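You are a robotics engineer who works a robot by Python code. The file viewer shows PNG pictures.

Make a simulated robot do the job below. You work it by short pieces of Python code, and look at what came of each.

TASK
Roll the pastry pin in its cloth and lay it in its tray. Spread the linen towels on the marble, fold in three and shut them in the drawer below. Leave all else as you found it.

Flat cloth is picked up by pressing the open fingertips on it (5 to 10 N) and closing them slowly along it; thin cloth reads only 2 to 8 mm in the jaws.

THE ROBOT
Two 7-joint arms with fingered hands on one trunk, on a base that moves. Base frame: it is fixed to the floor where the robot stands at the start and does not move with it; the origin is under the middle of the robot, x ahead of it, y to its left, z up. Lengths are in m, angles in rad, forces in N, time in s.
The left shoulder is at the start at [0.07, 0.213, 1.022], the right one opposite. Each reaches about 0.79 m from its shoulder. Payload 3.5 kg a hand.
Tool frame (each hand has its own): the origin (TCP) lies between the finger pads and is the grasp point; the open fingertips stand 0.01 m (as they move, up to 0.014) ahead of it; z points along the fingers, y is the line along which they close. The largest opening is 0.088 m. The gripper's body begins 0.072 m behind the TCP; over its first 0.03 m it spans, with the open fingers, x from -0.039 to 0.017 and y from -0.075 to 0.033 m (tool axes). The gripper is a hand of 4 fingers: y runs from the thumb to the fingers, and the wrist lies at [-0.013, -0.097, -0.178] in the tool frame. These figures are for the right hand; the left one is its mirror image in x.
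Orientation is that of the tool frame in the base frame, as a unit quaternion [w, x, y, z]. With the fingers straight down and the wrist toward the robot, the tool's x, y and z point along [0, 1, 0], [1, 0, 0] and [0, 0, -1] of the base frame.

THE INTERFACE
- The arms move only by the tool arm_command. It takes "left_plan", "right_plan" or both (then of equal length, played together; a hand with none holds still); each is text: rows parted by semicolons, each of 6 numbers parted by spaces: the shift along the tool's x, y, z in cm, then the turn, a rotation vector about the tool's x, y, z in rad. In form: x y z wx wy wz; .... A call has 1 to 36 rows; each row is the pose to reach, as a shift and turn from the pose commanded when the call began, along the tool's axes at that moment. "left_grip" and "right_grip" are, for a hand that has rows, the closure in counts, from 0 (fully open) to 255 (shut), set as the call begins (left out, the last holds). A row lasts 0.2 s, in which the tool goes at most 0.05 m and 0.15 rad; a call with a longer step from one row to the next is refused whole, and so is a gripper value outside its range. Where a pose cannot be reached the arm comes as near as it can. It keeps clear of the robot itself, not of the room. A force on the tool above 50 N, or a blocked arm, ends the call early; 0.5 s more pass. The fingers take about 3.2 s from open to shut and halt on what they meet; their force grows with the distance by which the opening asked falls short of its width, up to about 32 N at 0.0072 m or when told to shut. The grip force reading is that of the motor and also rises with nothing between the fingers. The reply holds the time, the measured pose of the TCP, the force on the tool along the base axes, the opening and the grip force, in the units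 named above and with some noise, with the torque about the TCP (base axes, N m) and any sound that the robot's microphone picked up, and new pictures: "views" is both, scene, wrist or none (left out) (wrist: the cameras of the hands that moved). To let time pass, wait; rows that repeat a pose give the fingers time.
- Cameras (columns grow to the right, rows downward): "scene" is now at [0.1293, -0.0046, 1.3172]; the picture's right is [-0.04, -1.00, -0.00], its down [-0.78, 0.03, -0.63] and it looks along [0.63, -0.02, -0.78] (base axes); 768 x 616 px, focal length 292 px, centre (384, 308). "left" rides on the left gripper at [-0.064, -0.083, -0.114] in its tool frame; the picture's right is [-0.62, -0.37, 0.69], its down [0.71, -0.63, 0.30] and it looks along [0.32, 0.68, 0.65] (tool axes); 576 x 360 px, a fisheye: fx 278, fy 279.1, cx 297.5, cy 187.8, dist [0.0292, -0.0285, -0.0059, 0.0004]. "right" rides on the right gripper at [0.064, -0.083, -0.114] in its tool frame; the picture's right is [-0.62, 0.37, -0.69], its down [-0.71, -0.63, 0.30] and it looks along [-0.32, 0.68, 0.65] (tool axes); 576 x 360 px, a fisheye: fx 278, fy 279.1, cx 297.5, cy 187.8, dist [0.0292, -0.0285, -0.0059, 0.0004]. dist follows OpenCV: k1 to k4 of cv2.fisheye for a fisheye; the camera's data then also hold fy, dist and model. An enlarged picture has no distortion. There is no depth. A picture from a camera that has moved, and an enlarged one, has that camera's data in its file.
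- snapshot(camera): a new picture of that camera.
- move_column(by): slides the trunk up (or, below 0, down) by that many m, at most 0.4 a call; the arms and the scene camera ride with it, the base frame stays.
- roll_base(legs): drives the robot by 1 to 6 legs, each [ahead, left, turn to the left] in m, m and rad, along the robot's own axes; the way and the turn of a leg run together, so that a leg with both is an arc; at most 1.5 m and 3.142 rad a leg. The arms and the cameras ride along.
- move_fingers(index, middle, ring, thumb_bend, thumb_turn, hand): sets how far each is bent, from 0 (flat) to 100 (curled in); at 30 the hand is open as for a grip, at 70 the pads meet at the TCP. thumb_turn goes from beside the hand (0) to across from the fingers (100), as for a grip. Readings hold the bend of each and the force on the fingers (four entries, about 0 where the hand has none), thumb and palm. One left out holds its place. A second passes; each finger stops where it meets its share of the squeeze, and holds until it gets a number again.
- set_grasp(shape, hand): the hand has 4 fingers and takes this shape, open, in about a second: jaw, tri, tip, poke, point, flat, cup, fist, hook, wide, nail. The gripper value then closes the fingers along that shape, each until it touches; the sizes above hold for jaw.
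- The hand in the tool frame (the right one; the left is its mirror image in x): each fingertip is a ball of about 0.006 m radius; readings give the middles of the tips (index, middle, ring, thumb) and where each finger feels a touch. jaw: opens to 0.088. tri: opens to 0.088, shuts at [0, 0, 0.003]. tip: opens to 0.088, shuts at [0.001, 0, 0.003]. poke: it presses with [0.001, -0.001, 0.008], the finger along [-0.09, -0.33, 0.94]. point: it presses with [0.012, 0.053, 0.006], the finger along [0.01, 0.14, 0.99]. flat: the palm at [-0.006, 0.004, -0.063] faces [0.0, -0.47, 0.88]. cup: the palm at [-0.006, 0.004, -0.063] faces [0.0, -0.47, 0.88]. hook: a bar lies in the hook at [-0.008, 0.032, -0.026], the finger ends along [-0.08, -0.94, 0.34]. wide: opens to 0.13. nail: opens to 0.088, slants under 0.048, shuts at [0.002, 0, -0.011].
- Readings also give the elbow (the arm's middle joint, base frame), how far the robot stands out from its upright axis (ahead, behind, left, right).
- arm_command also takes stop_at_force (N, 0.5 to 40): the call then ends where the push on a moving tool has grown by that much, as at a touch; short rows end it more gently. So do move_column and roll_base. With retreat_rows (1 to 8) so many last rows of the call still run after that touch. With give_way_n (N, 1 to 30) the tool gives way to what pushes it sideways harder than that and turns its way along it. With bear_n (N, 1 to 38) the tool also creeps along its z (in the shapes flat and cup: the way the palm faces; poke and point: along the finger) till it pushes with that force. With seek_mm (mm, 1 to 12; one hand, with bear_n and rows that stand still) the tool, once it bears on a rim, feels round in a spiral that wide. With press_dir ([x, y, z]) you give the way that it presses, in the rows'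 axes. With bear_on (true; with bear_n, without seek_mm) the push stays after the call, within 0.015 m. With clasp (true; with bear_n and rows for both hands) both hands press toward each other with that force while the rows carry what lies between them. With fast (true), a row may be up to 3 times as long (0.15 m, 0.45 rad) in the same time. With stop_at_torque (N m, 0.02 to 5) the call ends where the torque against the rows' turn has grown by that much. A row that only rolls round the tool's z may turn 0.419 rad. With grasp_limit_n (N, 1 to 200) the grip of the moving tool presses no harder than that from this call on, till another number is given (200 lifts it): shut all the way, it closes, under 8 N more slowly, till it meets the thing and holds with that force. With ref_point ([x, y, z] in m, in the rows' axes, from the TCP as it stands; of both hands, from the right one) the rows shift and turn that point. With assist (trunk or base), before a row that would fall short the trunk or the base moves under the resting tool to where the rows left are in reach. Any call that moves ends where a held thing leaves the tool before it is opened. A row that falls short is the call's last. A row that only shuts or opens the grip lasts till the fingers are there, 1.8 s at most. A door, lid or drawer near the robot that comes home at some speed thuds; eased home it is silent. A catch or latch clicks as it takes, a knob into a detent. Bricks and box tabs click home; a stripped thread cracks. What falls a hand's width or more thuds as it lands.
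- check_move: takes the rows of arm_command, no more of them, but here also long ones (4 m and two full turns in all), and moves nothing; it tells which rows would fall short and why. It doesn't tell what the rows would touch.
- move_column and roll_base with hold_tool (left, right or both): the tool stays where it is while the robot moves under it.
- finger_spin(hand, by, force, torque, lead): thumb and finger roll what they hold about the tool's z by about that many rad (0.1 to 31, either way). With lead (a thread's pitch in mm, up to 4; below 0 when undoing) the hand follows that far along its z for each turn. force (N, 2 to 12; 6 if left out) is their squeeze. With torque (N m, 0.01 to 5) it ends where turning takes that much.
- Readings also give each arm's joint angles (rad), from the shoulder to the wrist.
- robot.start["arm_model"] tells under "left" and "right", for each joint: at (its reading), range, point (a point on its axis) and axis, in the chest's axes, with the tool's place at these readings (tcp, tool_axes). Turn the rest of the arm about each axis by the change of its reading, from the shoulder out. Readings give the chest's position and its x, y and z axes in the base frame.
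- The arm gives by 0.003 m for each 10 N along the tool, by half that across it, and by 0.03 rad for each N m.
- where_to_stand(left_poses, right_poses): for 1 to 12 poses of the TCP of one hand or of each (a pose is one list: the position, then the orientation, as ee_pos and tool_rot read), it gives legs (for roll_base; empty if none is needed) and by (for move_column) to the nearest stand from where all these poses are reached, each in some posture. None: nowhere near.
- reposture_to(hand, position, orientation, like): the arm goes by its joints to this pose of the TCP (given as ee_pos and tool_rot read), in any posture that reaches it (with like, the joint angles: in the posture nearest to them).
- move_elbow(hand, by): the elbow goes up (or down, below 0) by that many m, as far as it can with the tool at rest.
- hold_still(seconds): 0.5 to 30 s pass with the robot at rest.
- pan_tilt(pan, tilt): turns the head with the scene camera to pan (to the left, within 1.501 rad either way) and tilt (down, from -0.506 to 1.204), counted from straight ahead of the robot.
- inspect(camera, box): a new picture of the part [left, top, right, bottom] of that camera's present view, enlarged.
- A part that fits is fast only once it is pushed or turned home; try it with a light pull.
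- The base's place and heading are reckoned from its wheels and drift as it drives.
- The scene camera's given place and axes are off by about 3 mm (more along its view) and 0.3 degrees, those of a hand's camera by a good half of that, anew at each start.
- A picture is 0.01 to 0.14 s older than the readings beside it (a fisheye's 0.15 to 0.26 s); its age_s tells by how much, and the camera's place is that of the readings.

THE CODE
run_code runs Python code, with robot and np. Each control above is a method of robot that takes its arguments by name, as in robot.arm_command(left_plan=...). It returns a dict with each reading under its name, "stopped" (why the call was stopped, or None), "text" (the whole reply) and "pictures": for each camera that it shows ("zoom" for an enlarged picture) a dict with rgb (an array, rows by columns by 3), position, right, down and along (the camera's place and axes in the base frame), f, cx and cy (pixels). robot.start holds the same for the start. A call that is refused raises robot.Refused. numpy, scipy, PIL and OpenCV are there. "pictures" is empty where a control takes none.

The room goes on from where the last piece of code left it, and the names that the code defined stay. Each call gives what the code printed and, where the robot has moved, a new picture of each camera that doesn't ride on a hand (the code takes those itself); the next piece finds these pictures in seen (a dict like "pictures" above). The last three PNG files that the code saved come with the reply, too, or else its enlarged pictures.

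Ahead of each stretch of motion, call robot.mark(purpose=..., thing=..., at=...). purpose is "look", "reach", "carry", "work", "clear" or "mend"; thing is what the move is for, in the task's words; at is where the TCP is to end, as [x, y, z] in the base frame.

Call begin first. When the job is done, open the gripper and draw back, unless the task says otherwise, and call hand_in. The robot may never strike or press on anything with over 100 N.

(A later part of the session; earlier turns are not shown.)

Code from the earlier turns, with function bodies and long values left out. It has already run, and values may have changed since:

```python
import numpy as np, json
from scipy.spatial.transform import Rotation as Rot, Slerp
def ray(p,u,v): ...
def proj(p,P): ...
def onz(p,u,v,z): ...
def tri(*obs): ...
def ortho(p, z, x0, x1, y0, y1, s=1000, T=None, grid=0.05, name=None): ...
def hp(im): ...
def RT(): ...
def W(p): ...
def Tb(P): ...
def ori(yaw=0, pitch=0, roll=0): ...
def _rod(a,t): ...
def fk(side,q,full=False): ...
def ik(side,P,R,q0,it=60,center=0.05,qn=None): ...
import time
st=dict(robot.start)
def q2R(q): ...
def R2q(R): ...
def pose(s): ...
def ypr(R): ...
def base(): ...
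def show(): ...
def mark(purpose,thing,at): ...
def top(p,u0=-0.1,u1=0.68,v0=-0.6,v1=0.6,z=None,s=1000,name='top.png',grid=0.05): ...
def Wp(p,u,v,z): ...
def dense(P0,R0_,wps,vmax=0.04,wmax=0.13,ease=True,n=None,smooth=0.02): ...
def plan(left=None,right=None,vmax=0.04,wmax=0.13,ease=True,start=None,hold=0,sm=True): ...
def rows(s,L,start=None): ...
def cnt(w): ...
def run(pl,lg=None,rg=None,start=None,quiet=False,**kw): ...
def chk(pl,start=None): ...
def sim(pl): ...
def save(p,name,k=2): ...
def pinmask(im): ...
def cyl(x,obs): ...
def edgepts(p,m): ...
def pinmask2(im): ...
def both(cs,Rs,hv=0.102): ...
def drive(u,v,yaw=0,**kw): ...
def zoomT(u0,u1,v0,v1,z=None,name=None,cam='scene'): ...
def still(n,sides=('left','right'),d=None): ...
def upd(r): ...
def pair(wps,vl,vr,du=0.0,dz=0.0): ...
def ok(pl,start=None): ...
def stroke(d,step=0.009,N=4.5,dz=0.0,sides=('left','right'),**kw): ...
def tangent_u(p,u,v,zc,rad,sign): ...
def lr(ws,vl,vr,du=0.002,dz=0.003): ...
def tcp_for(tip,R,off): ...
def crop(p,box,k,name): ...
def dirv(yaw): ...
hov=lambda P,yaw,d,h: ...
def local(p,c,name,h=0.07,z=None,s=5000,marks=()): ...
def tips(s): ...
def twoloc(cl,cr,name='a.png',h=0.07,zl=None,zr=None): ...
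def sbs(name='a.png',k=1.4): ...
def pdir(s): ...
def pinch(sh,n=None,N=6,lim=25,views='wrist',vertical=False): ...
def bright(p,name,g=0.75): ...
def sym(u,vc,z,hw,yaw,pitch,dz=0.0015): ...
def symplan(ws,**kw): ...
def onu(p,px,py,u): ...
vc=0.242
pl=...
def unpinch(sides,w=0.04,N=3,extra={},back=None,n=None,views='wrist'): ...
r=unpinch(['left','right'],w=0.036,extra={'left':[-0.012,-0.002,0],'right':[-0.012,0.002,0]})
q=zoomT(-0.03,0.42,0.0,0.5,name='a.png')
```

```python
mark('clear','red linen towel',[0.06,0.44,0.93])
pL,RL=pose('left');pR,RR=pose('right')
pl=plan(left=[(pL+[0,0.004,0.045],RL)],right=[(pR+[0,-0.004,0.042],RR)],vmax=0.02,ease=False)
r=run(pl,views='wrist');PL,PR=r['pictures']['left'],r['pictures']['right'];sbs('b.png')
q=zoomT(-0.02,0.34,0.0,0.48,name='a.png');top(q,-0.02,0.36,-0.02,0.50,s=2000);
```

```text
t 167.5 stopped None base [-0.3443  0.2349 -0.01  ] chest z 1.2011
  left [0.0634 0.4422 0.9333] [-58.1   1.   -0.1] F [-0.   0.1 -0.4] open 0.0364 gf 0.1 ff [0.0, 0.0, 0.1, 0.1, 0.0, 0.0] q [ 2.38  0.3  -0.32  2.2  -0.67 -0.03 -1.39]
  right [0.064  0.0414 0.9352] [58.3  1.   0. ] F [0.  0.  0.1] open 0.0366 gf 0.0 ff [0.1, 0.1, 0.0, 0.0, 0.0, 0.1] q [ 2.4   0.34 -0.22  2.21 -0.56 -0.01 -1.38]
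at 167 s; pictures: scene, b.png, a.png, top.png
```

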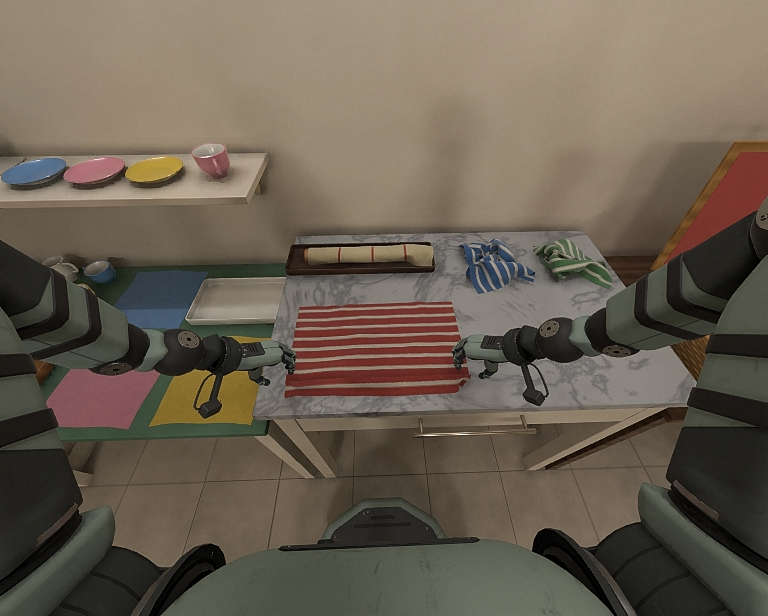

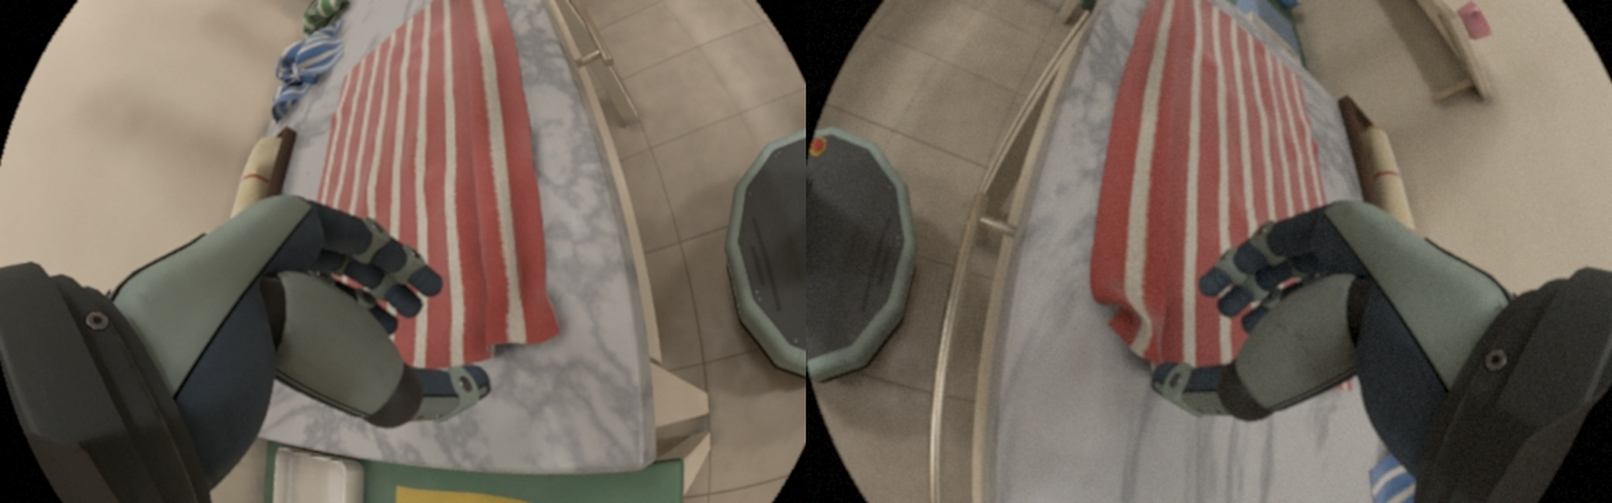

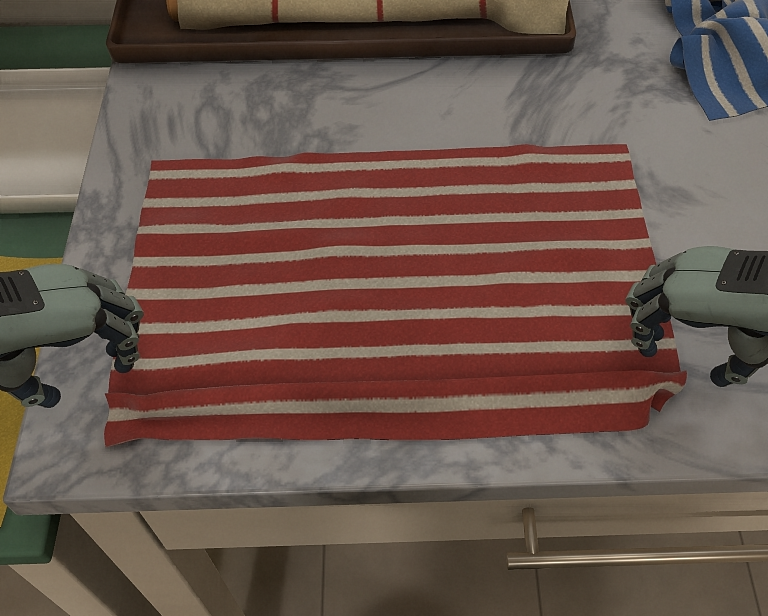

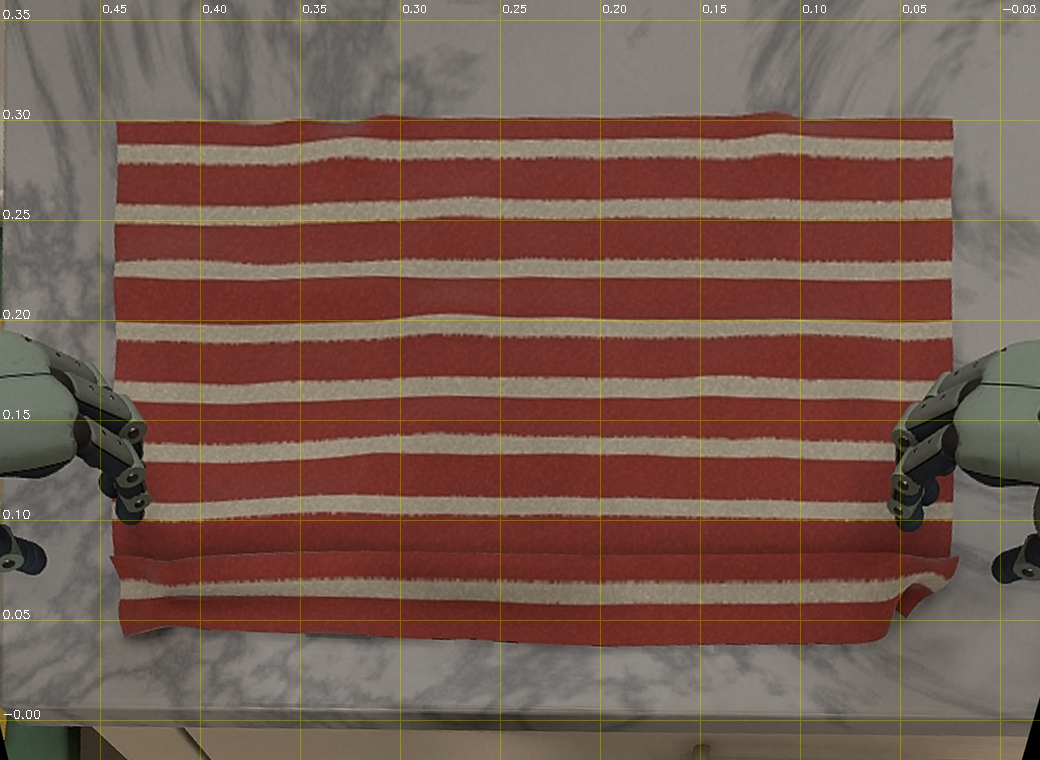

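```python
mark('work','red linen towel',[0.04,0.41,0.895])
def thumb_off(s): return np.array(st[s+'_fingertips'][3])
ZL,ZR=0.8845,0.8885   # tip centre height on one layer of cloth, per hand
RL_,RR_=ori(-58,22),ori(58,22)
tl,tr=np.array([0.054,0.420,ZL]),np.array([0.050,0.070,ZR])
pl=plan(left=[(tcp_for(tl+[0,0,0.022],RL_,thumb_off('left')),RL_),(tcp_for(tl+[0,0,0.001],RL_,thumb_off('left')),RL_)],right=[(tcp_for(tr+[0,0,0.022],RR_,thumb_off('right')),RR_),(tcp_for(tr+[0,0,0.001],RR_,thumb_off('right')),RR_)],vmax=0.015,ease=False)
if ok(pl): r=run(pl,quiet=True)
pL,pR=pose('left')[0],pose('right')[0]
pl={'left':[(pL,RL_)]*2+[(pL+np.array([-0.028,0.003,0])*(i+1)/6,RL_) for i in range(6)],'right':[(pR,RR_)]*2+[(pR+np.array([-0.026,-0.004,0])*(i+1)/6,RR_) for i in range(6)]}
if ok(pl): r=run(pl,bear_n=3.5,views='wrist');PL,PR=r['pictures']['left'],r['pictures']['right'];sbs('b.png')
q=zoomT(-0.02,0.34,0.0,0.48,name='a.png')
```

```text
5 rows: every row is in reach
8 rows: every row is in reach
t 171.1 stopped None base [-0.3442  0.2349 -0.01  ] chest z 1.2012
  left [0.0404 0.4017 0.8969] [-57.7  21.9   0.5] F [ 1.4 -0.2  6.2] open 0.0355 gf 0.1 ff [0.0, 0.1, 0.0, 0.0, 0.1, 0.0] q [ 2.04  0.62 -0.23  2.22 -0.97  0.09 -1.85]
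  right [0.0369 0.0861 0.9039] [57.8 22.  -0. ] F [1.9 0.2 7.5] open 0.0371 gf 0.1 ff [0.0, 0.1, 0.0, 0.0, 0.0, 0.1] q [ 2.06  0.65 -0.15  2.26 -0.88  0.11 -1.85]
  off left [ 0.0032 -0.0018 -0.0001]
at 171 s; pictures: scene, b.png, a.png
```

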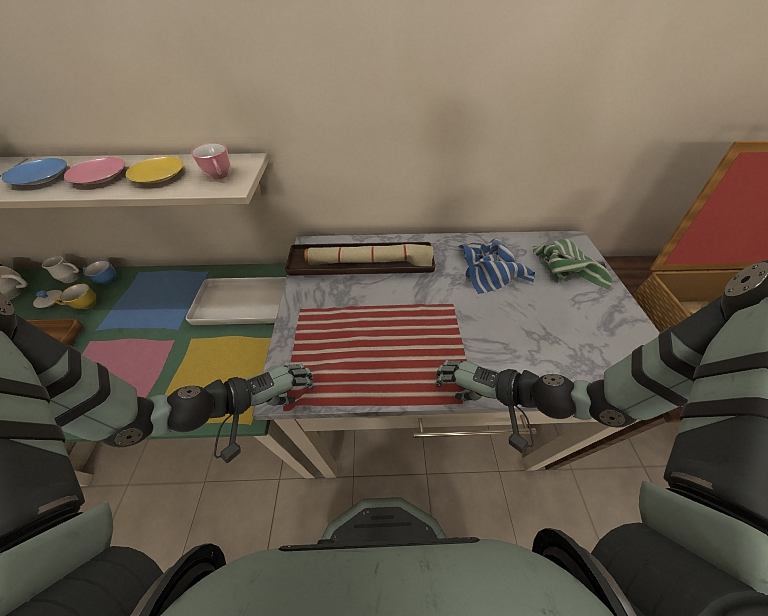

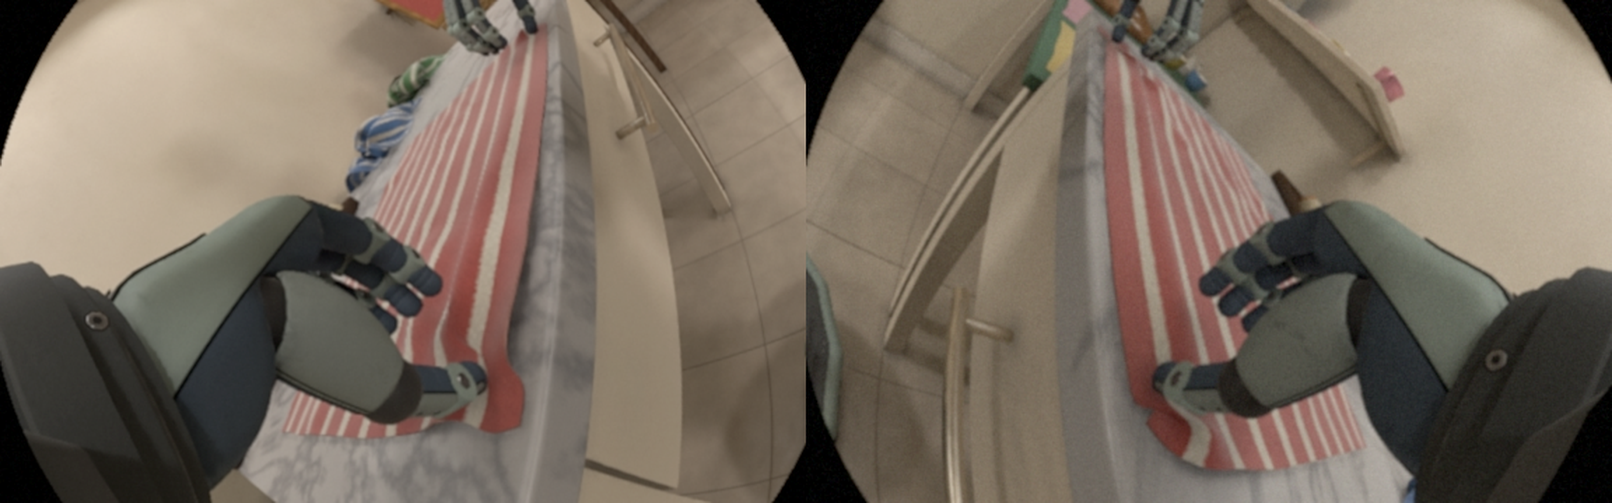

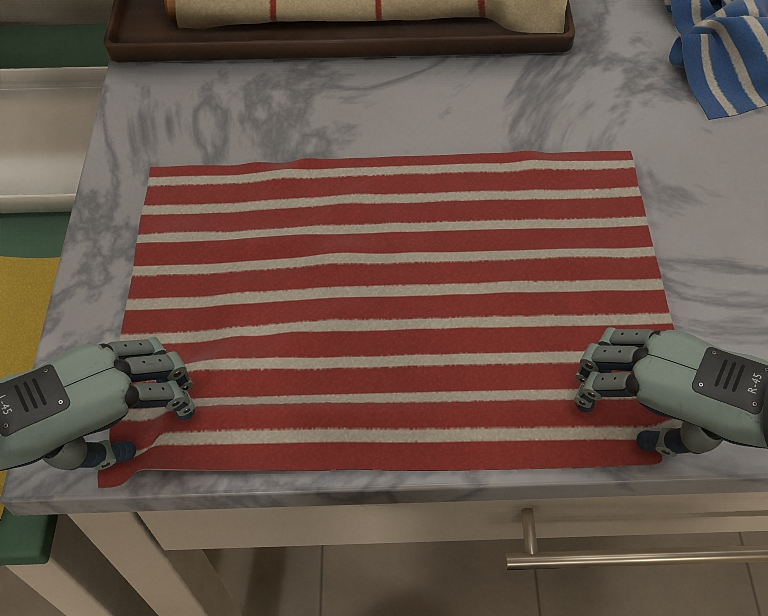

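```python
def foldpath(p0,p1,h,R0f,n=16):
    """p0->p1 over an arch of height h; R0f(f) gives orientation"""
    L=[];p0=np.array(p0,float);p1=np.array(p1,float)
    for i in range(1,n+1):
        t=i/n;t=t-0.35*np.sin(2*np.pi*t)/(2*np.pi)
        a=np.pi*t;f=0.6*(1-np.cos(a))/2+0.4*t
        L.append((p0+(p1-p0)*f+np.array([0,0,h*np.sin(a)]),R0f(t)))
    return L
pre=plan(left=[([0.06,0.41,0.95],ori(-50,15)),([0.262,0.426,0.94],ori(0)),([0.262,0.426,0.89],ori(0))],right=[([0.04,0.10,0.955],ori(50,15)),([0.042,0.426,0.945],ori(0)),([0.042,0.426,0.893],ori(0))])
ok(pre);sim(pre)
for roll in (0,25):
    f={'left':foldpath([0.255,0.426,0.89],[0.255,0.187,0.895],0.085,lambda t:ori(0,0,roll*t)),'right':foldpath([0.05,0.426,0.893],[0.05,0.187,0.898],0.085,lambda t:ori(0,0,roll*t))}
    pl={s:pre[s]+f[s] for s in f};ok(pl);sim(pl)
```

```text
13 rows: right hand would fall short: row 10, 11, 12, 13 (row 10: joint 2, 5 at its end (1 is at the shoulder); short by 0.016 m and 0.052 rad; no clear posture reaches the last pose from here; it does with the base 0.071 m ahead and 0.071 to the left; it does with the tool turned by [0.227, 0.122, 0.0] rad about the base axes; with assist the robot looks for a place from which the rows are in reach)
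left maxerr 0.0 minmargin 0.2 q end [ 2.04  0.16  0.23  1.57  0.21  0.18 -0.15] elbow [0.0028 0.4879 1.3082]
right maxerr 0.1351 minmargin 0.0 q end [ 1.61 -0.4   1.28  1.3   1.47  0.5   0.36] elbow [-0.0118  0.1637  1.2027]
29 rows: right hand would fall short: row 10, 11, 12, 13, 14, 15, 16, 17, 18 (row 10: joint 2, 5 at its end (1 is at the shoulder); short by 0.016 m and 0.052 rad; another posture of the arm reaches the last pose; with assist the robot looks for a place from which the rows are in reach)
left maxerr 0.0 minmargin 0.2 q end [ 1.67 -0.14  1.07  1.07  0.96  0.29 -0.31] elbow [0.0172 0.3821 1.2154]
right maxerr 0.1351 minmargin 0.0 q end [ 2.03 -0.07  0.84  2.25  1.09  0.59  0.67] elbow [-0.0018  0.0657  1.3132]
29 rows: right hand would fall short: row 10, 11, 12, 13, 14, 15, 16 (row 10: joint 2, 5 at its end (1 is at the shoulder); short by 0.016 m and 0.052 rad; another posture of the arm reaches the last pose; with assist the robot looks for a place from which the rows are in reach)
left maxerr 0.0763 minmargin 0.0 q end [ 1.3  -0.38  1.9   0.46  1.01  1.2  -1.34] elbow [-0.0153  0.3134  1.1394]
right maxerr 0.1351 minmargin 0.0 q end [ 1.79  0.58  0.84  2.34  0.46  0.9  -0.12] elbow [-0.0172 -0.12    1.2395]
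at 171 s; pictures: scene
```

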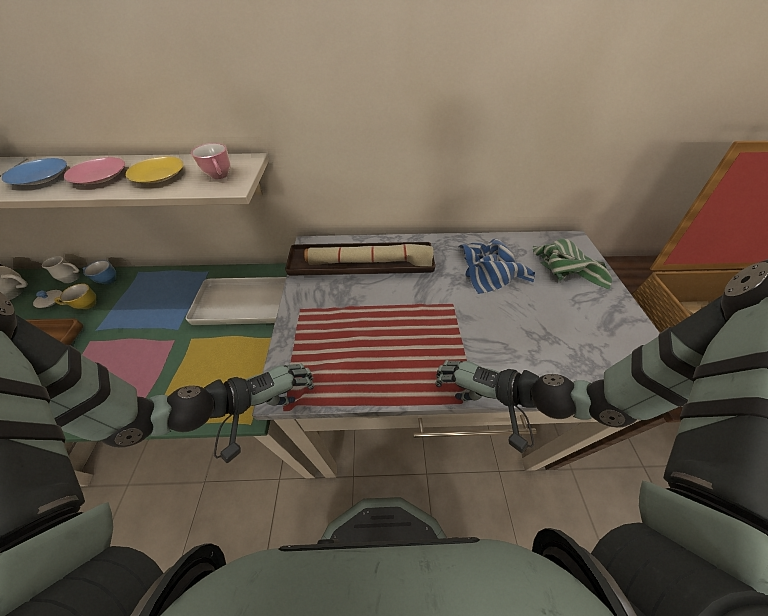

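```python
import itertools
QS={'left':np.array([2.1,0.3,0.3,1.9,0.0,0.3,-0.5]),'right':np.array([2.1,0.3,0.3,1.9,0.0,0.3,-0.5])}
def margin(side,b,p,R,H=1.20):
    Rb=Rot.from_euler('z',b[2],degrees=True).as_matrix()
    P=Rb.T@(np.array(p)-[b[0],b[1],H])-[0.005,0,0]
    q,e,m,el=ik(side,P,Rb.T@R,QS[side],it=22)
    return (m if e<0.002 else -e*5),q
t0=time.time();res=[]
def keyposes(fold):
    v0,v1=(0.426,0.187) if fold=='L' else (0.042,0.286)
    sg=1 if fold=='L' else -1
    return [(v0,0.89,0),(v1,0.895,15*sg)]
for fold in 'LR':
  out=[]
  for byaw,far in ((0,'right'),(0,'left'),(25,'right'),(-25,'left')):
    near='left' if far=='right' else 'right'
    for bu in (-0.29,-0.34):
      for bv in np.arange(-0.05,0.56,0.06):
        b=(bu,bv,byaw);ms=[]
        for v,z,roll in keyposes(fold):
            ms.append(margin(far,b,[0.258,v,z],ori(0,0,roll))[0])
            if ms[-1]<0: break
            ms.append(margin(near,b,[0.046,v,z],ori(0,0,roll))[0])
            if ms[-1]<0: break
        out.append((round(min(ms),2),far,np.round(b,2).tolist(),np.round(ms,2).tolist()))
  out.sort(key=lambda x:-x[0]);print(fold)
  for o in out[:10]: print('  ',o)
print(time.time()-t0)
```

```text
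L
   (np.float64(-0.02), 'right', [-0.34, 0.43, 25.0], [0.67, -0.02])
   (np.float64(-0.07), 'left', [-0.29, 0.37, 0.0], [0.4, -0.07])
   (np.float64(-0.1), 'left', [-0.34, 0.31, 0.0], [0.48, -0.1])
   (np.float64(-0.1), 'left', [-0.29, 0.43, -25.0], [0.5, -0.1])
   (np.float64(-0.11), 'right', [-0.29, 0.31, 0.0], [0.04, -0.11])
   (np.float64(-0.11), 'right', [-0.29, 0.49, 0.0], [0.42, -0.11])
   (np.float64(-0.17), 'right', [-0.34, 0.55, 0.0], [0.5, -0.17])
   (np.float64(-0.17), 'left', [-0.29, 0.55, 0.0], [0.0, -0.17])
   (np.float64(-0.17), 'right', [-0.29, 0.43, 25.0], [0.48, -0.17])
   (np.float64(-0.2), 'right', [-0.34, 0.31, 0.0], [-0.2])
R
   (np.float64(-0.01), 'left', [-0.29, 0.01, 0.0], [0.35, -0.01])
   (np.float64(-0.1), 'left', [-0.34, 0.31, -25.0], [-0.1])
   (np.float64(-0.2), 'right', [-0.29, 0.13, 0.0], [0.46, -0.2])
   (np.float64(-0.21), 'left', [-0.29, -0.05, 0.0], [0.46, -0.21])
   (np.float64(-0.21), 'right', [-0.34, 0.07, 25.0], [0.63, -0.21])
   (np.float64(-0.22), 'left', [-0.34, 0.01, -25.0], [0.62, -0.22])
   (np.float64(-0.3), 'left', [-0.29, 0.19, 0.0], [-0.3])
   (np.float64(-0.34), 'right', [-0.34, 0.19, 0.0], [0.55, -0.34])
   (np.float64(-0.37), 'right', [-0.29, 0.07, 25.0], [0.44, -0.37])
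   (np.float64(-0.39), 'left', [-0.29, 0.01, -25.0], [0.43, -0.39])
7.027035474777222
at 171 s; pictures: none, as the robot has not moved
```

```python
def margin(side,b,p,R,H=1.20):
    Rb=Rot.from_euler('z',b[2],degrees=True).as_matrix()
    P=Rb.T@(np.array(p)-[b[0],b[1],H])-[0.005,0,0]
    q,e,m,el=ik(side,P,Rb.T@R,QS[side],it=30)
    return (m if e<0.002 else -e*5),q
t0=time.time()
for fold in 'L':
  out=[]
  for H in (1.2,1.26):
   for byaw,far in ((0,'right'),(0,'left'),(20,'right'),(-20,'left')):
    near='left' if far=='right' else 'right'
    for bu in (-0.33,-0.37):
      for bv in np.arange(0.16,0.50,0.05):
        b=(bu,bv,byaw);ms=[]
        for v,z,roll in keyposes(fold):
            ms.append(margin(near,b,[0.046,v,z],ori(-15 if near=='left' else 0,0,roll),H)[0])
            if ms[-1]<0: break
            ms.append(margin(far,b,[0.258,v,z],ori(15 if far=='right' else 0,0,roll),H)[0])
            if ms[-1]<0: break
        out.append((round(min(ms),2),far,H,np.round(b,2).tolist(),np.round(ms,2).tolist()))
  out.sort(key=lambda x:-x[0]);print(fold)
  for o in out[:14]: print('  ',o)
print(time.time()-t0)
```

```text
L
   (np.float64(0.03), 'right', 1.2, [-0.33, 0.16, 20.0], [0.35, 0.05, 0.03, 0.71])
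   (np.float64(0.01), 'right', 1.26, [-0.37, 0.21, 20.0], [0.56, 0.15, 0.01, 0.88])
   (np.float64(-0.04), 'left', 1.26, [-0.37, 0.36, -20.0], [-0.04])
   (np.float64(-0.09), 'left', 1.26, [-0.33, 0.31, 0.0], [-0.09])
   (np.float64(-0.13), 'left', 1.2, [-0.33, 0.31, 0.0], [-0.13])
   (np.float64(-0.14), 'right', 1.2, [-0.37, 0.21, 20.0], [0.47, 0.19, -0.14])
   (np.float64(-0.14), 'right', 1.26, [-0.33, 0.21, 20.0], [0.44, 0.21, -0.14])
   (np.float64(-0.17), 'left', 1.26, [-0.33, 0.36, -20.0], [-0.17])
   (np.float64(-0.18), 'right', 1.26, [-0.33, 0.16, 20.0], [0.47, -0.18])
   (np.float64(-0.22), 'left', 1.26, [-0.37, 0.26, 0.0], [-0.22])
   (np.float64(-0.25), 'right', 1.2, [-0.37, 0.31, 0.0], [0.21, 0.0, -0.25])
   (np.float64(-0.25), 'left', 1.2, [-0.37, 0.36, -20.0], [-0.25])
   (np.float64(-0.28), 'right', 1.2, [-0.33, 0.21, 20.0], [0.32, 0.24, -0.28])
   (np.float64(-0.32), 'right', 1.2, [-0.37, 0.16, 20.0], [0.5, -0.32])
6.857250690460205
at 171 s; pictures: none, as the robot has not moved
```

```python
def margin(side,b,p,R,H=1.20):
    Rb=Rot.from_euler('z',b[2],degrees=True).as_matrix()
    P=Rb.T@(np.array(p)-[b[0],b[1],H])-[0.005,0,0];Rr=Rb.T@R
    w=P+Rr@[0,-0.097,-0.178];d=np.linalg.norm(w-[0.067,0.213 if side=='left' else -0.213,0])
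    if d>0.6: return -1,None
    yaw=np.arctan2(Rr[1,1],Rr[0,1])*(1 if side=='left' else -1)
    q0=QS[side].copy();q0[6]=np.clip(yaw*0.85,-2.8,2.8)
    q,e,m,el=ik(side,P,Rr,q0,it=24)
    return (m if e<0.002 else -e*5),q
t0=time.time();out=[]
def best(side,b,u,yaws,vs):
    for y in yaws:
        m=1
        for v in vs:
            m=min(m,margin(side,b,[u,v,0.89],ori(y))[0])
            if m<0.1: break
        if m>=0.1: return y,round(float(m),2)
    return None
for byaw,far in ((0,'right'),(20,'right'),(40,'right'),(0,'left'),(-20,'left'),(-40,'left')):
    near='left' if far=='right' else 'right'
    for bu in (-0.26,-0.30,-0.34):
        for off in (-0.06,0,0.06,0.12):
            bv=0.306-np.tan(np.radians(byaw))*(0.15-bu)+(off if far=='right' else -off)
            b=(bu,round(bv,3),byaw)
            n_=best(near,b,0.046,[0,-20,-45] if near=='left' else [180,160,135],(0.187,0.426))
            if not n_: continue
            f_=best(far,b,0.258,[0,180,20,45] if far=='right' else [180,-160,-135,0],(0.426,0.187))
            if f_: print(far,b,'near',n_,'far',f_)
print(time.time()-t0)
```

```text
right (-0.34, np.float64(0.306), 0) near (-20, 0.11) far (45, 0.17)
right (-0.34, np.float64(0.366), 0) near (-45, 0.15) far (0, 0.13)
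right (-0.26, np.float64(0.157), 20) near (-20, 0.14) far (20, 0.11)
right (-0.26, np.float64(0.217), 20) near (-45, 0.2) far (0, 0.12)
right (-0.26, np.float64(0.277), 20) near (-45, 0.1) far (0, 0.24)
right (-0.3, np.float64(0.142), 20) near (0, 0.1) far (45, 0.18)
right (-0.3, np.float64(0.202), 20) near (-20, 0.14) far (20, 0.21)
right (-0.3, np.float64(0.262), 20) near (-45, 0.15) far (0, 0.22)
right (-0.34, np.float64(0.188), 20) near (-20, 0.2) far (20, 0.15)
right (-0.34, np.float64(0.248), 20) near (-45, 0.18) far (0, 0.17)
right (-0.26, np.float64(0.022), 40) near (0, 0.28) far (45, 0.25)
right (-0.26, np.float64(0.082), 40) near (0, 0.13) far (20, 0.24)
right (-0.3, np.float64(-0.012), 40) near (0, 0.33) far (45, 0.12)
right (-0.3, np.float64(0.048), 40) near (0, 0.22) far (20, 0.16)
right (-0.34, np.float64(0.015), 40) near (0, 0.26) far (45, 0.21)
left (-0.26, np.float64(0.246), 0) near (135, 0.13) far (-135, 0.18)
left (-0.3, np.float64(0.246), 0) near (135, 0.1) far (0, 0.16)
left (-0.26, np.float64(0.395), -20) near (135, 0.13) far (-135, 0.33)
9.528747797012329
at 171 s; pictures: none, as the robot has not moved
```

```python
mark('reach','red linen towel',[0.03,0.415,0.89])
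pL,RL=pose('left');pR,RR=pose('right')
pl=plan(left=[(pL+[0,0,0.025],RL),([0.030,0.415,0.935],ori(-88))],right=[(pR+[0,0,0.025],RR),([0.030,0.058,0.939],ori(88))],vmax=0.02,wmax=0.11)
sim(pl)
if ok(pl): r=run(pl,lg=0.028,rg=0.028,views='wrist');PL,PR=r['pictures']['left'],r['pictures']['right']
twoloc(np.array([0.04,0.41]),np.array([0.04,0.06]),zl=0.878,zr=0.882,name='b.png')
q=zoomT(-0.02,0.34,0.0,0.48,name='a.png');top(q,-0.02,0.36,-0.02,0.50,s=2000);
```

```text
left maxerr 0.0 minmargin 0.25 q end [ 2.34  0.2  -0.28  2.14 -0.72 -0.32 -1.69] elbow [-0.0448  0.5149  1.3815]
right maxerr 0.0 minmargin 0.22 q end [ 2.35  0.21 -0.26  2.14 -0.7  -0.33 -1.68] elbow [-0.0505 -0.0449  1.3845]
9 rows: every row is in reach
t 173.5 stopped None base [-0.3443  0.2349 -0.01  ] chest z 1.201
  left [0.0281 0.4159 0.9317] [-88.1   0.3   0.2] F [0.3 0.2 0. ] open 0.0274 gf 0.1 ff [0.0, 0.1, 0.0, 0.0, 0.0, 0.0] q [ 2.34  0.21 -0.29  2.16 -0.73 -0.3  -1.72]
  right [0.0295 0.0574 0.9354] [88.   0.2  0.5] F [-0.3 -0.2  0. ] open 0.0279 gf 0.0 ff [0.0, 0.1, 0.1, 0.0, 0.0, 0.1] q [ 2.36  0.26 -0.22  2.14 -0.63 -0.34 -1.7 ]
  off left [-0.0019  0.0009 -0.0033]
  off right [-0.0005 -0.0006 -0.0036]
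at 174 s; pictures: scene, b.png, a.png, top.png
```

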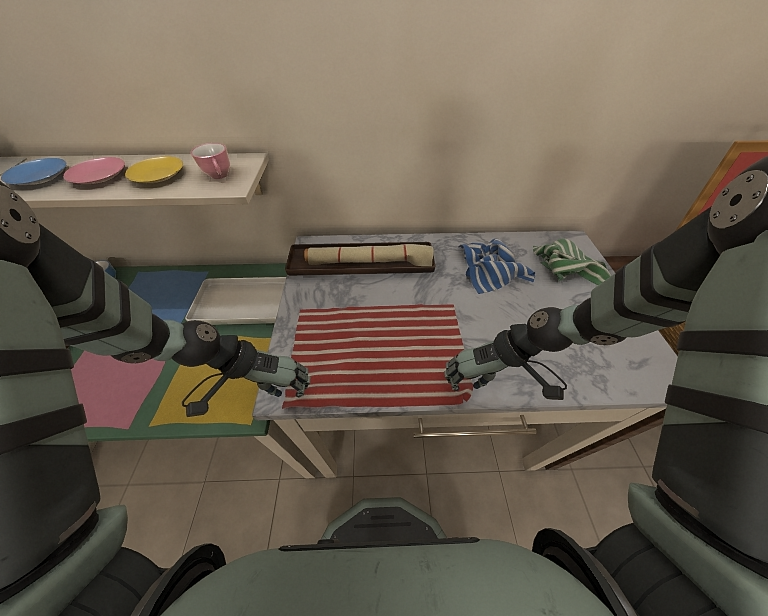

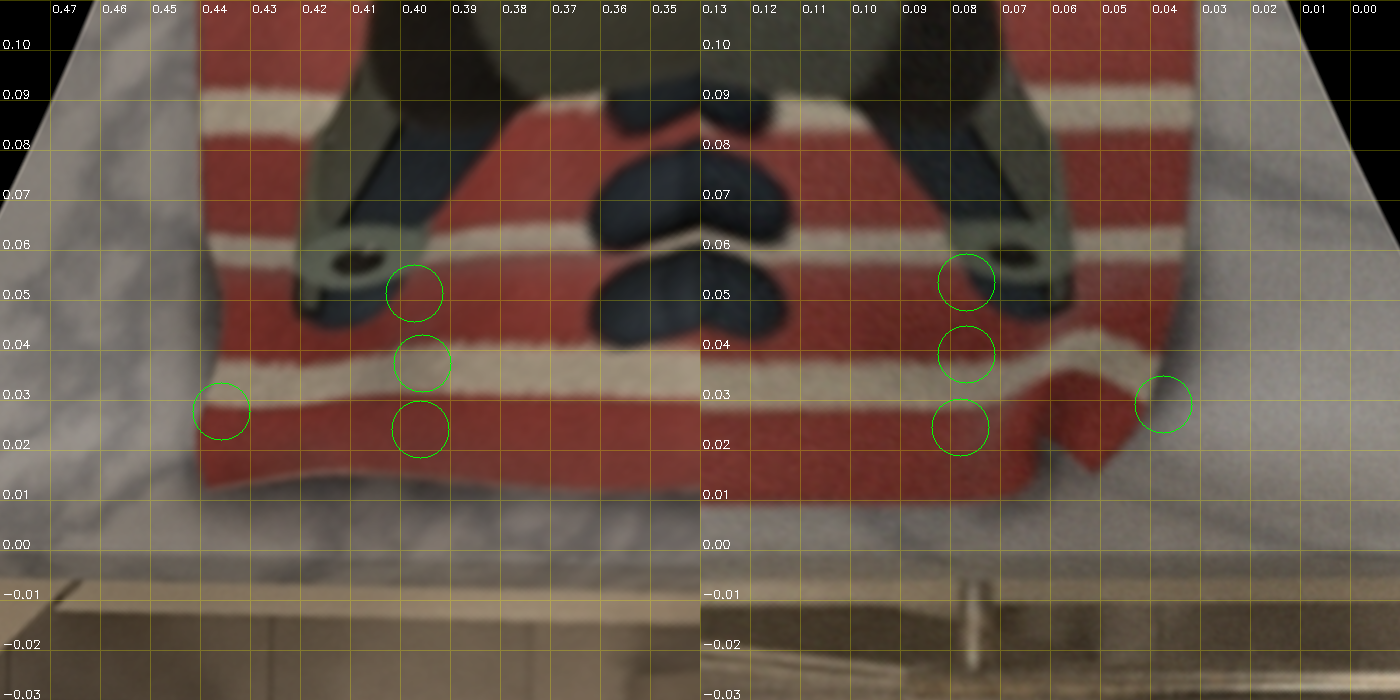

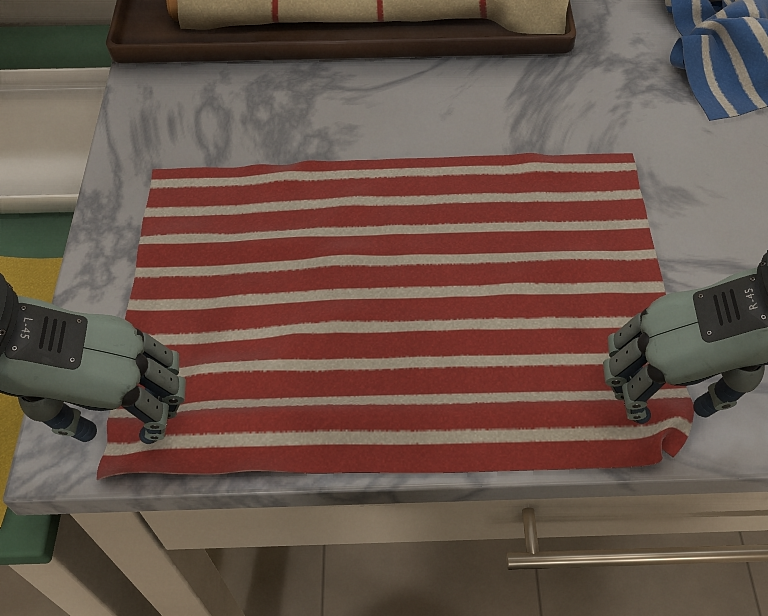

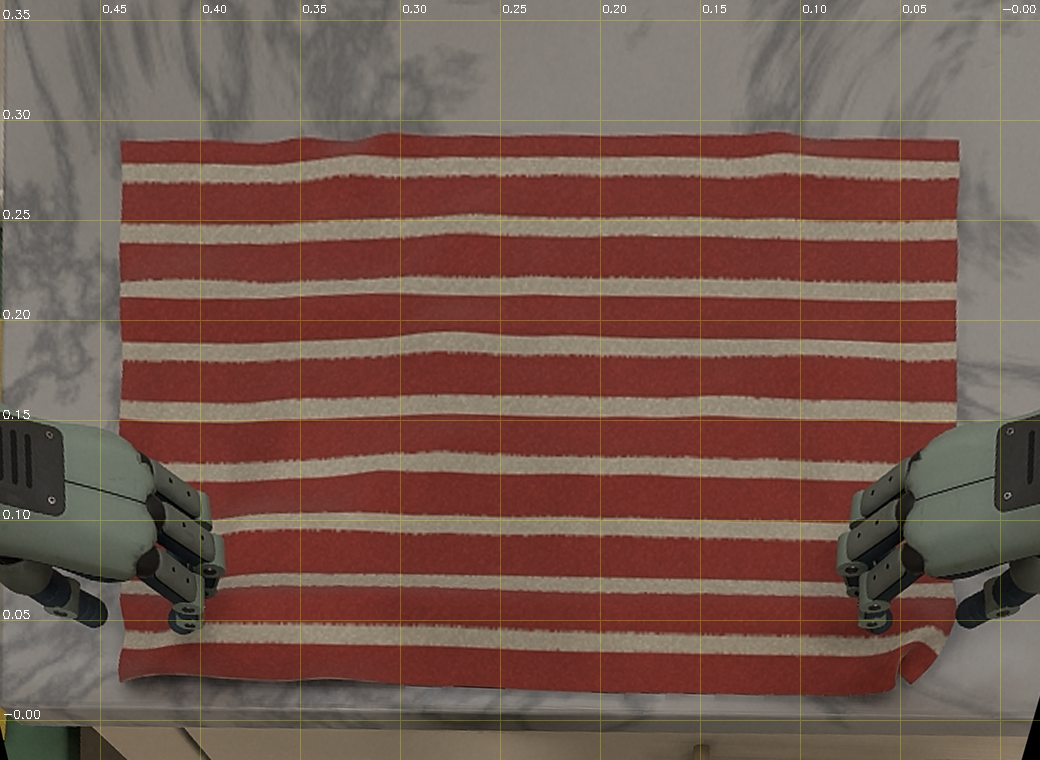

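```python
def settle(sides=('left','right'),N=6,n=4):
    r=run(still(n,sides),bear_n=N,quiet=True)
    for k in range(3):
        if min(st[s+'_ft_force'][2] for s in sides)>N*0.6: break
        r=run(still(2,sides),bear_n=N,quiet=True)
    show();return r
pl=plan(left=[([0.030,0.411,0.8885],ori(-90,1))],right=[([0.0285,0.066,0.8935],ori(90,1))],vmax=0.012,ease=True)
r=run(pl,quiet=True);settle()
mark('work','red linen towel',[0.177,0.40,0.895])
r=pinch({'left':0.012,'right':0.012},N=6,lim=20);PL,PR=r['pictures']['left'],r['pictures']['right'];sbs('a.png')
pL,RL=pose('left');pR,RR=pose('right')
pl=plan(left=[(pL+[0.004,0,0.02],ori(-90,1,-3)),(pL+[0.025,0.001,0.05],ori(-90,0,-10))],right=[(pR+[0.004,0,0.02],ori(90,1,3)),(pR+[0.025,-0.001,0.05],ori(90,0,10))],vmax=0.014)
if ok(pl): r=run(pl,views='wrist');PL,PR=r['pictures']['left'],r['pictures']['right'];sbs('b.png')
q=zoomT(-0.02,0.34,0.0,0.48,name='c.png')
```

```text
t 177.2 stopped None base [-0.3443  0.2349 -0.01  ] chest z 1.2011
  left [0.0301 0.4108 0.8891] [-89.7   0.5  -0.1] F [0.4 0.5 8.2] open 0.0267 gf 0.0 ff [0.1, 0.0, 0.0, 0.1, 0.0, 0.0] q [ 2.18  0.22 -0.24  2.07 -0.73 -0.25 -1.75]
  right [0.028  0.0663 0.893 ] [90.2  1.  -0.2] F [-1.   1.1  6.8] open 0.0175 gf 0.7 ff [0.1, 0.0, 0.0, 0.0, 0.1, 0.0] q [ 2.2   0.26 -0.18  2.08 -0.64 -0.27 -1.78]
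t 179.1 stopped None base [-0.3443  0.2349 -0.01  ] chest z 1.2009
  left [0.0308 0.3986 0.8896] [-89.7   0.7  -0. ] F [-0.1 -0.2  6.8] open 0.0 gf 19.7 ff [0.1, 0.0, 0.0, 0.0, 0.0, 0.1] q [ 2.18  0.2  -0.22  2.08 -0.72 -0.23 -1.74]
  right [0.0291 0.0773 0.8926] [90.1  0.8 -0.2] F [ 0.3 -0.3  5. ] open 0.0061 gf 20.0 ff [0.0, 0.0, 0.0, 0.0, 0.0, 0.0] q [ 2.2   0.24 -0.15  2.09 -0.63 -0.24 -1.75]
6 rows: every row is in reach
t 180.8 stopped None base [-0.3443  0.2349 -0.01  ] chest z 1.2011
  left [0.0554 0.4006 0.9379] [-90.1   0.3 -10.4] F [-0.1 -0.1 -0.1] open 0.0 gf 19.5 ff [0.1, 0.0, 0.0, 0.0, 0.0, 0.1] q [ 2.26  0.2  -0.18  1.91 -0.72 -0.56 -1.45]
  right [0.0533 0.0766 0.941 ] [90.   0.2  9.9] F [-0.2 -0.1 -0.2] open 0.0043 gf 20.1 ff [0.0, 0.1, 0.1, 0.1, 0.0, 0.1] q [ 2.28  0.24 -0.1   1.93 -0.62 -0.56 -1.47]
at 181 s; pictures: scene, a.png, b.png, c.png
```

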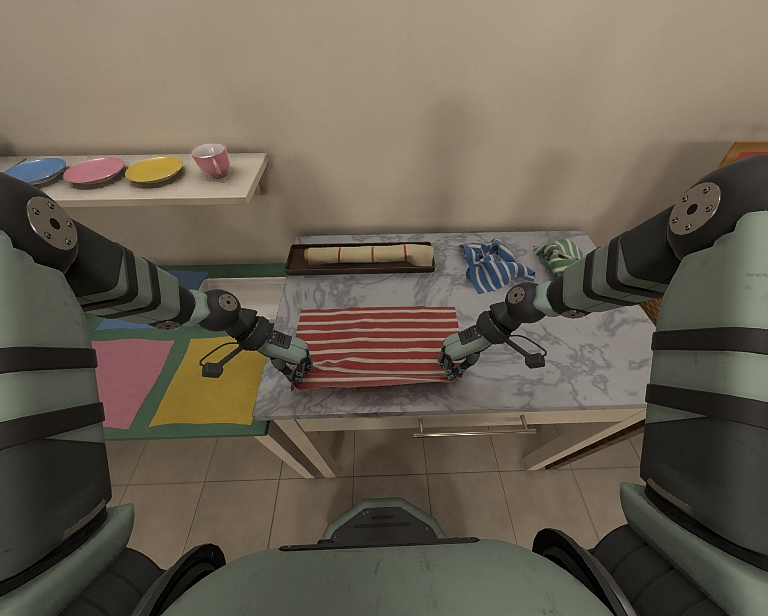

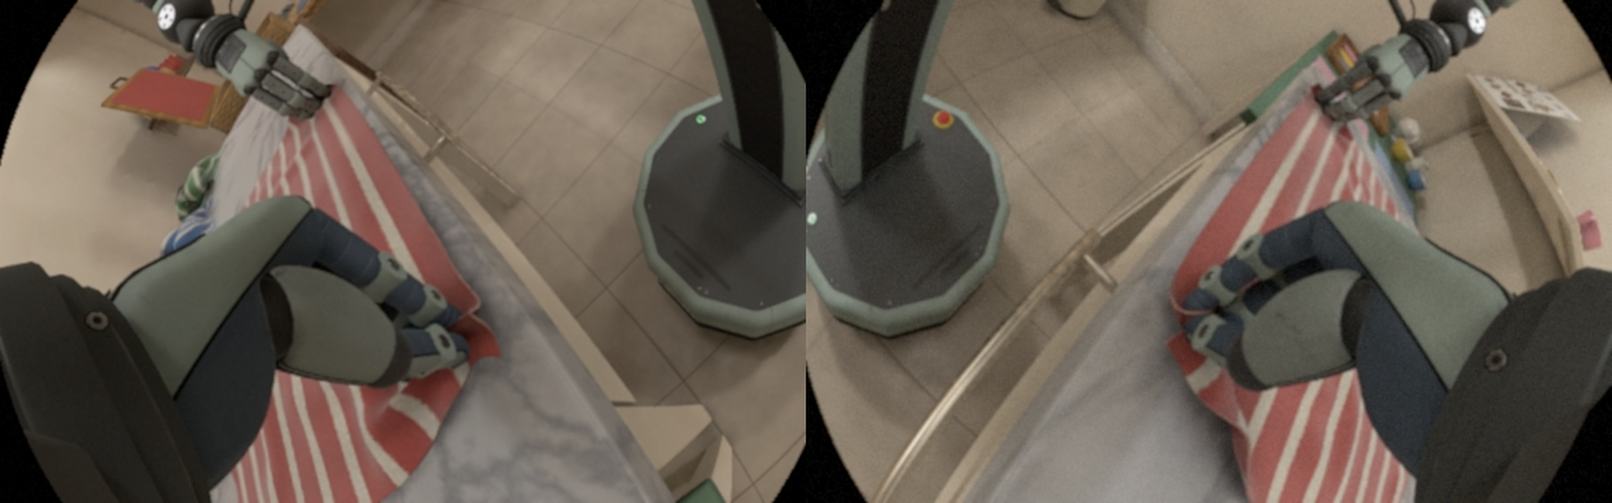

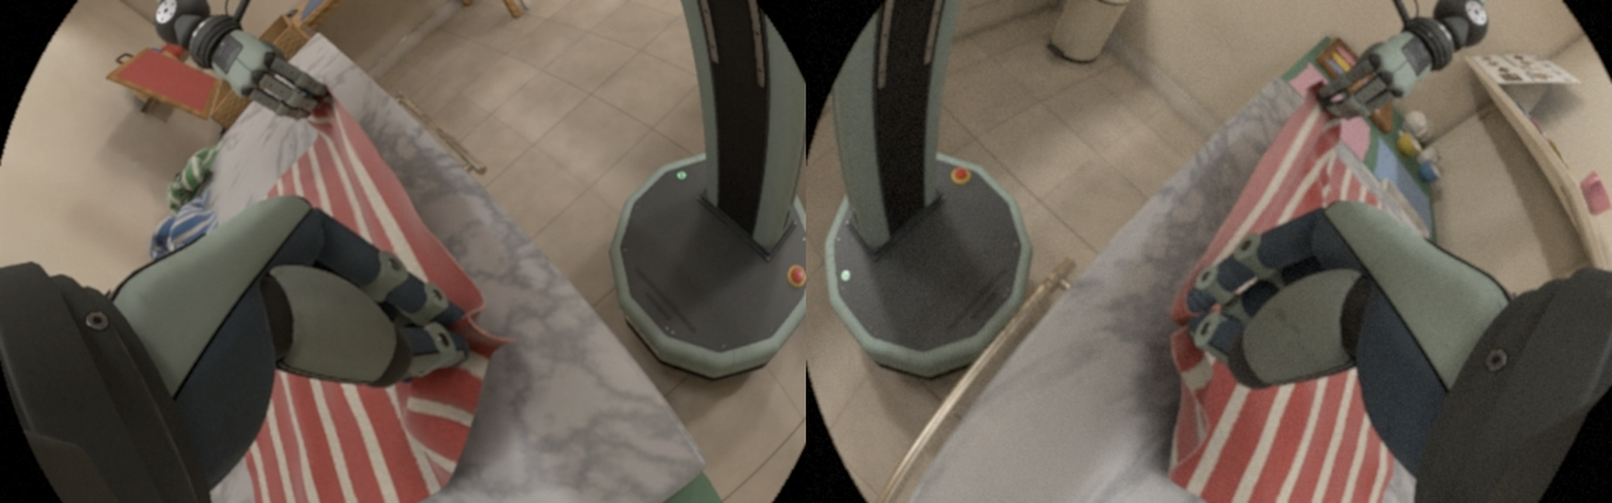

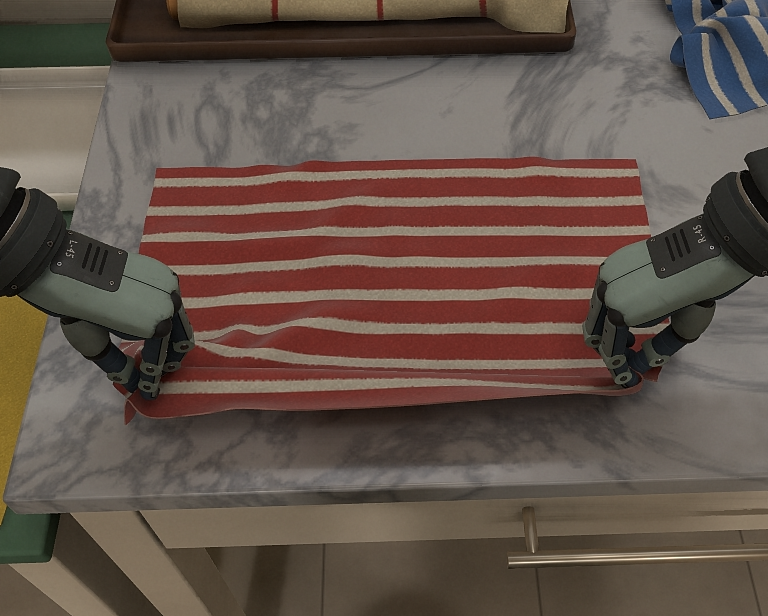

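```python
def fpose(u,z,roll,vl,vr,dz=0.002,pitch=0): return ([u,vl,z-dz],ori(-90,pitch,-roll)),([u,vr,z+dz],ori(90,pitch,roll))
def fplan(ws,vl,vr,**kw):
    P=[fpose(u,z,ro,vl,vr) for u,z,ro in ws];return plan(left=[p[0] for p in P],right=[p[1] for p in P],**kw)
pl=fplan([(0.072,0.955,18)],0.402,0.075,vmax=0.014,ease=False)
r=run(pl,quiet=True)
r=drive(-0.295,0.237,-0.005);show()
pl=fplan([(0.148,0.938,34),(0.166,0.912,45)],0.402,0.075,vmax=0.012,wmax=0.1)
sim(pl)
if ok(pl): r=run(pl,views='wrist');PL,PR=r['pictures']['left'],r['pictures']['right'];sbs('b.png')
q=zoomT(-0.02,0.34,0.0,0.48,name='a.png');top(q,-0.02,0.36,-0.02,0.50,s=2000,z=0.886);
```

```text
t 183.8 stopped None base [-0.2909  0.2393  0.    ] chest z 1.2012
  left [0.1216 0.4059 0.9521] [-89.6   0.1 -17.7] F [ 0.2 -0.4  0. ] open 0.0 gf 20.1 ff [0.0, 0.0, 0.0, 0.1, 0.0, 0.0] q [ 2.22  0.24 -0.11  1.74 -0.73 -0.77 -1.27]
  right [0.1232 0.0797 0.9565] [90.3  0.1 18. ] F [-0.4  0.1  0.2] open 0.0041 gf 19.6 ff [0.0, 0.0, 0.0, 0.0, 0.0, 0.0] q [ 2.23  0.27 -0.03  1.74 -0.63 -0.79 -1.29]
left maxerr 0.0 minmargin 0.46 q end [ 1.58  0.38  0.54  0.87 -0.51 -1.54 -0.91] elbow [0.06   0.5472 1.178 ]
right maxerr 0.0 minmargin 0.47 q end [ 1.6   0.38  0.54  0.89 -0.47 -1.54 -0.95] elbow [ 0.0597 -0.0694  1.184 ]
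7 rows: every row is in reach
t 188.8 stopped None base [-0.2911  0.2392  0.    ] chest z 1.2012
  left [0.1662 0.402  0.9102] [-90.    0.1 -44.8] F [-0.4 -2.2  0.4] open 0.0 gf 20.0 ff [0.0, 0.0, 0.0, 0.1, 0.0, 0.0] q [ 1.66  0.36  0.61  0.96  0.16 -1.51 -1.48]
  right [0.1658 0.0761 0.9143] [90.  -0.  44.6] F [-0.4  2.2  0.1] open 0.0 gf 20.1 ff [0.1, 0.0, 0.0, 0.1, 0.1, 0.0] q [ 1.67  0.36  0.62  0.97  0.23 -1.5  -1.54]
at 190 s; pictures: scene, b.png, a.png, top.png
```

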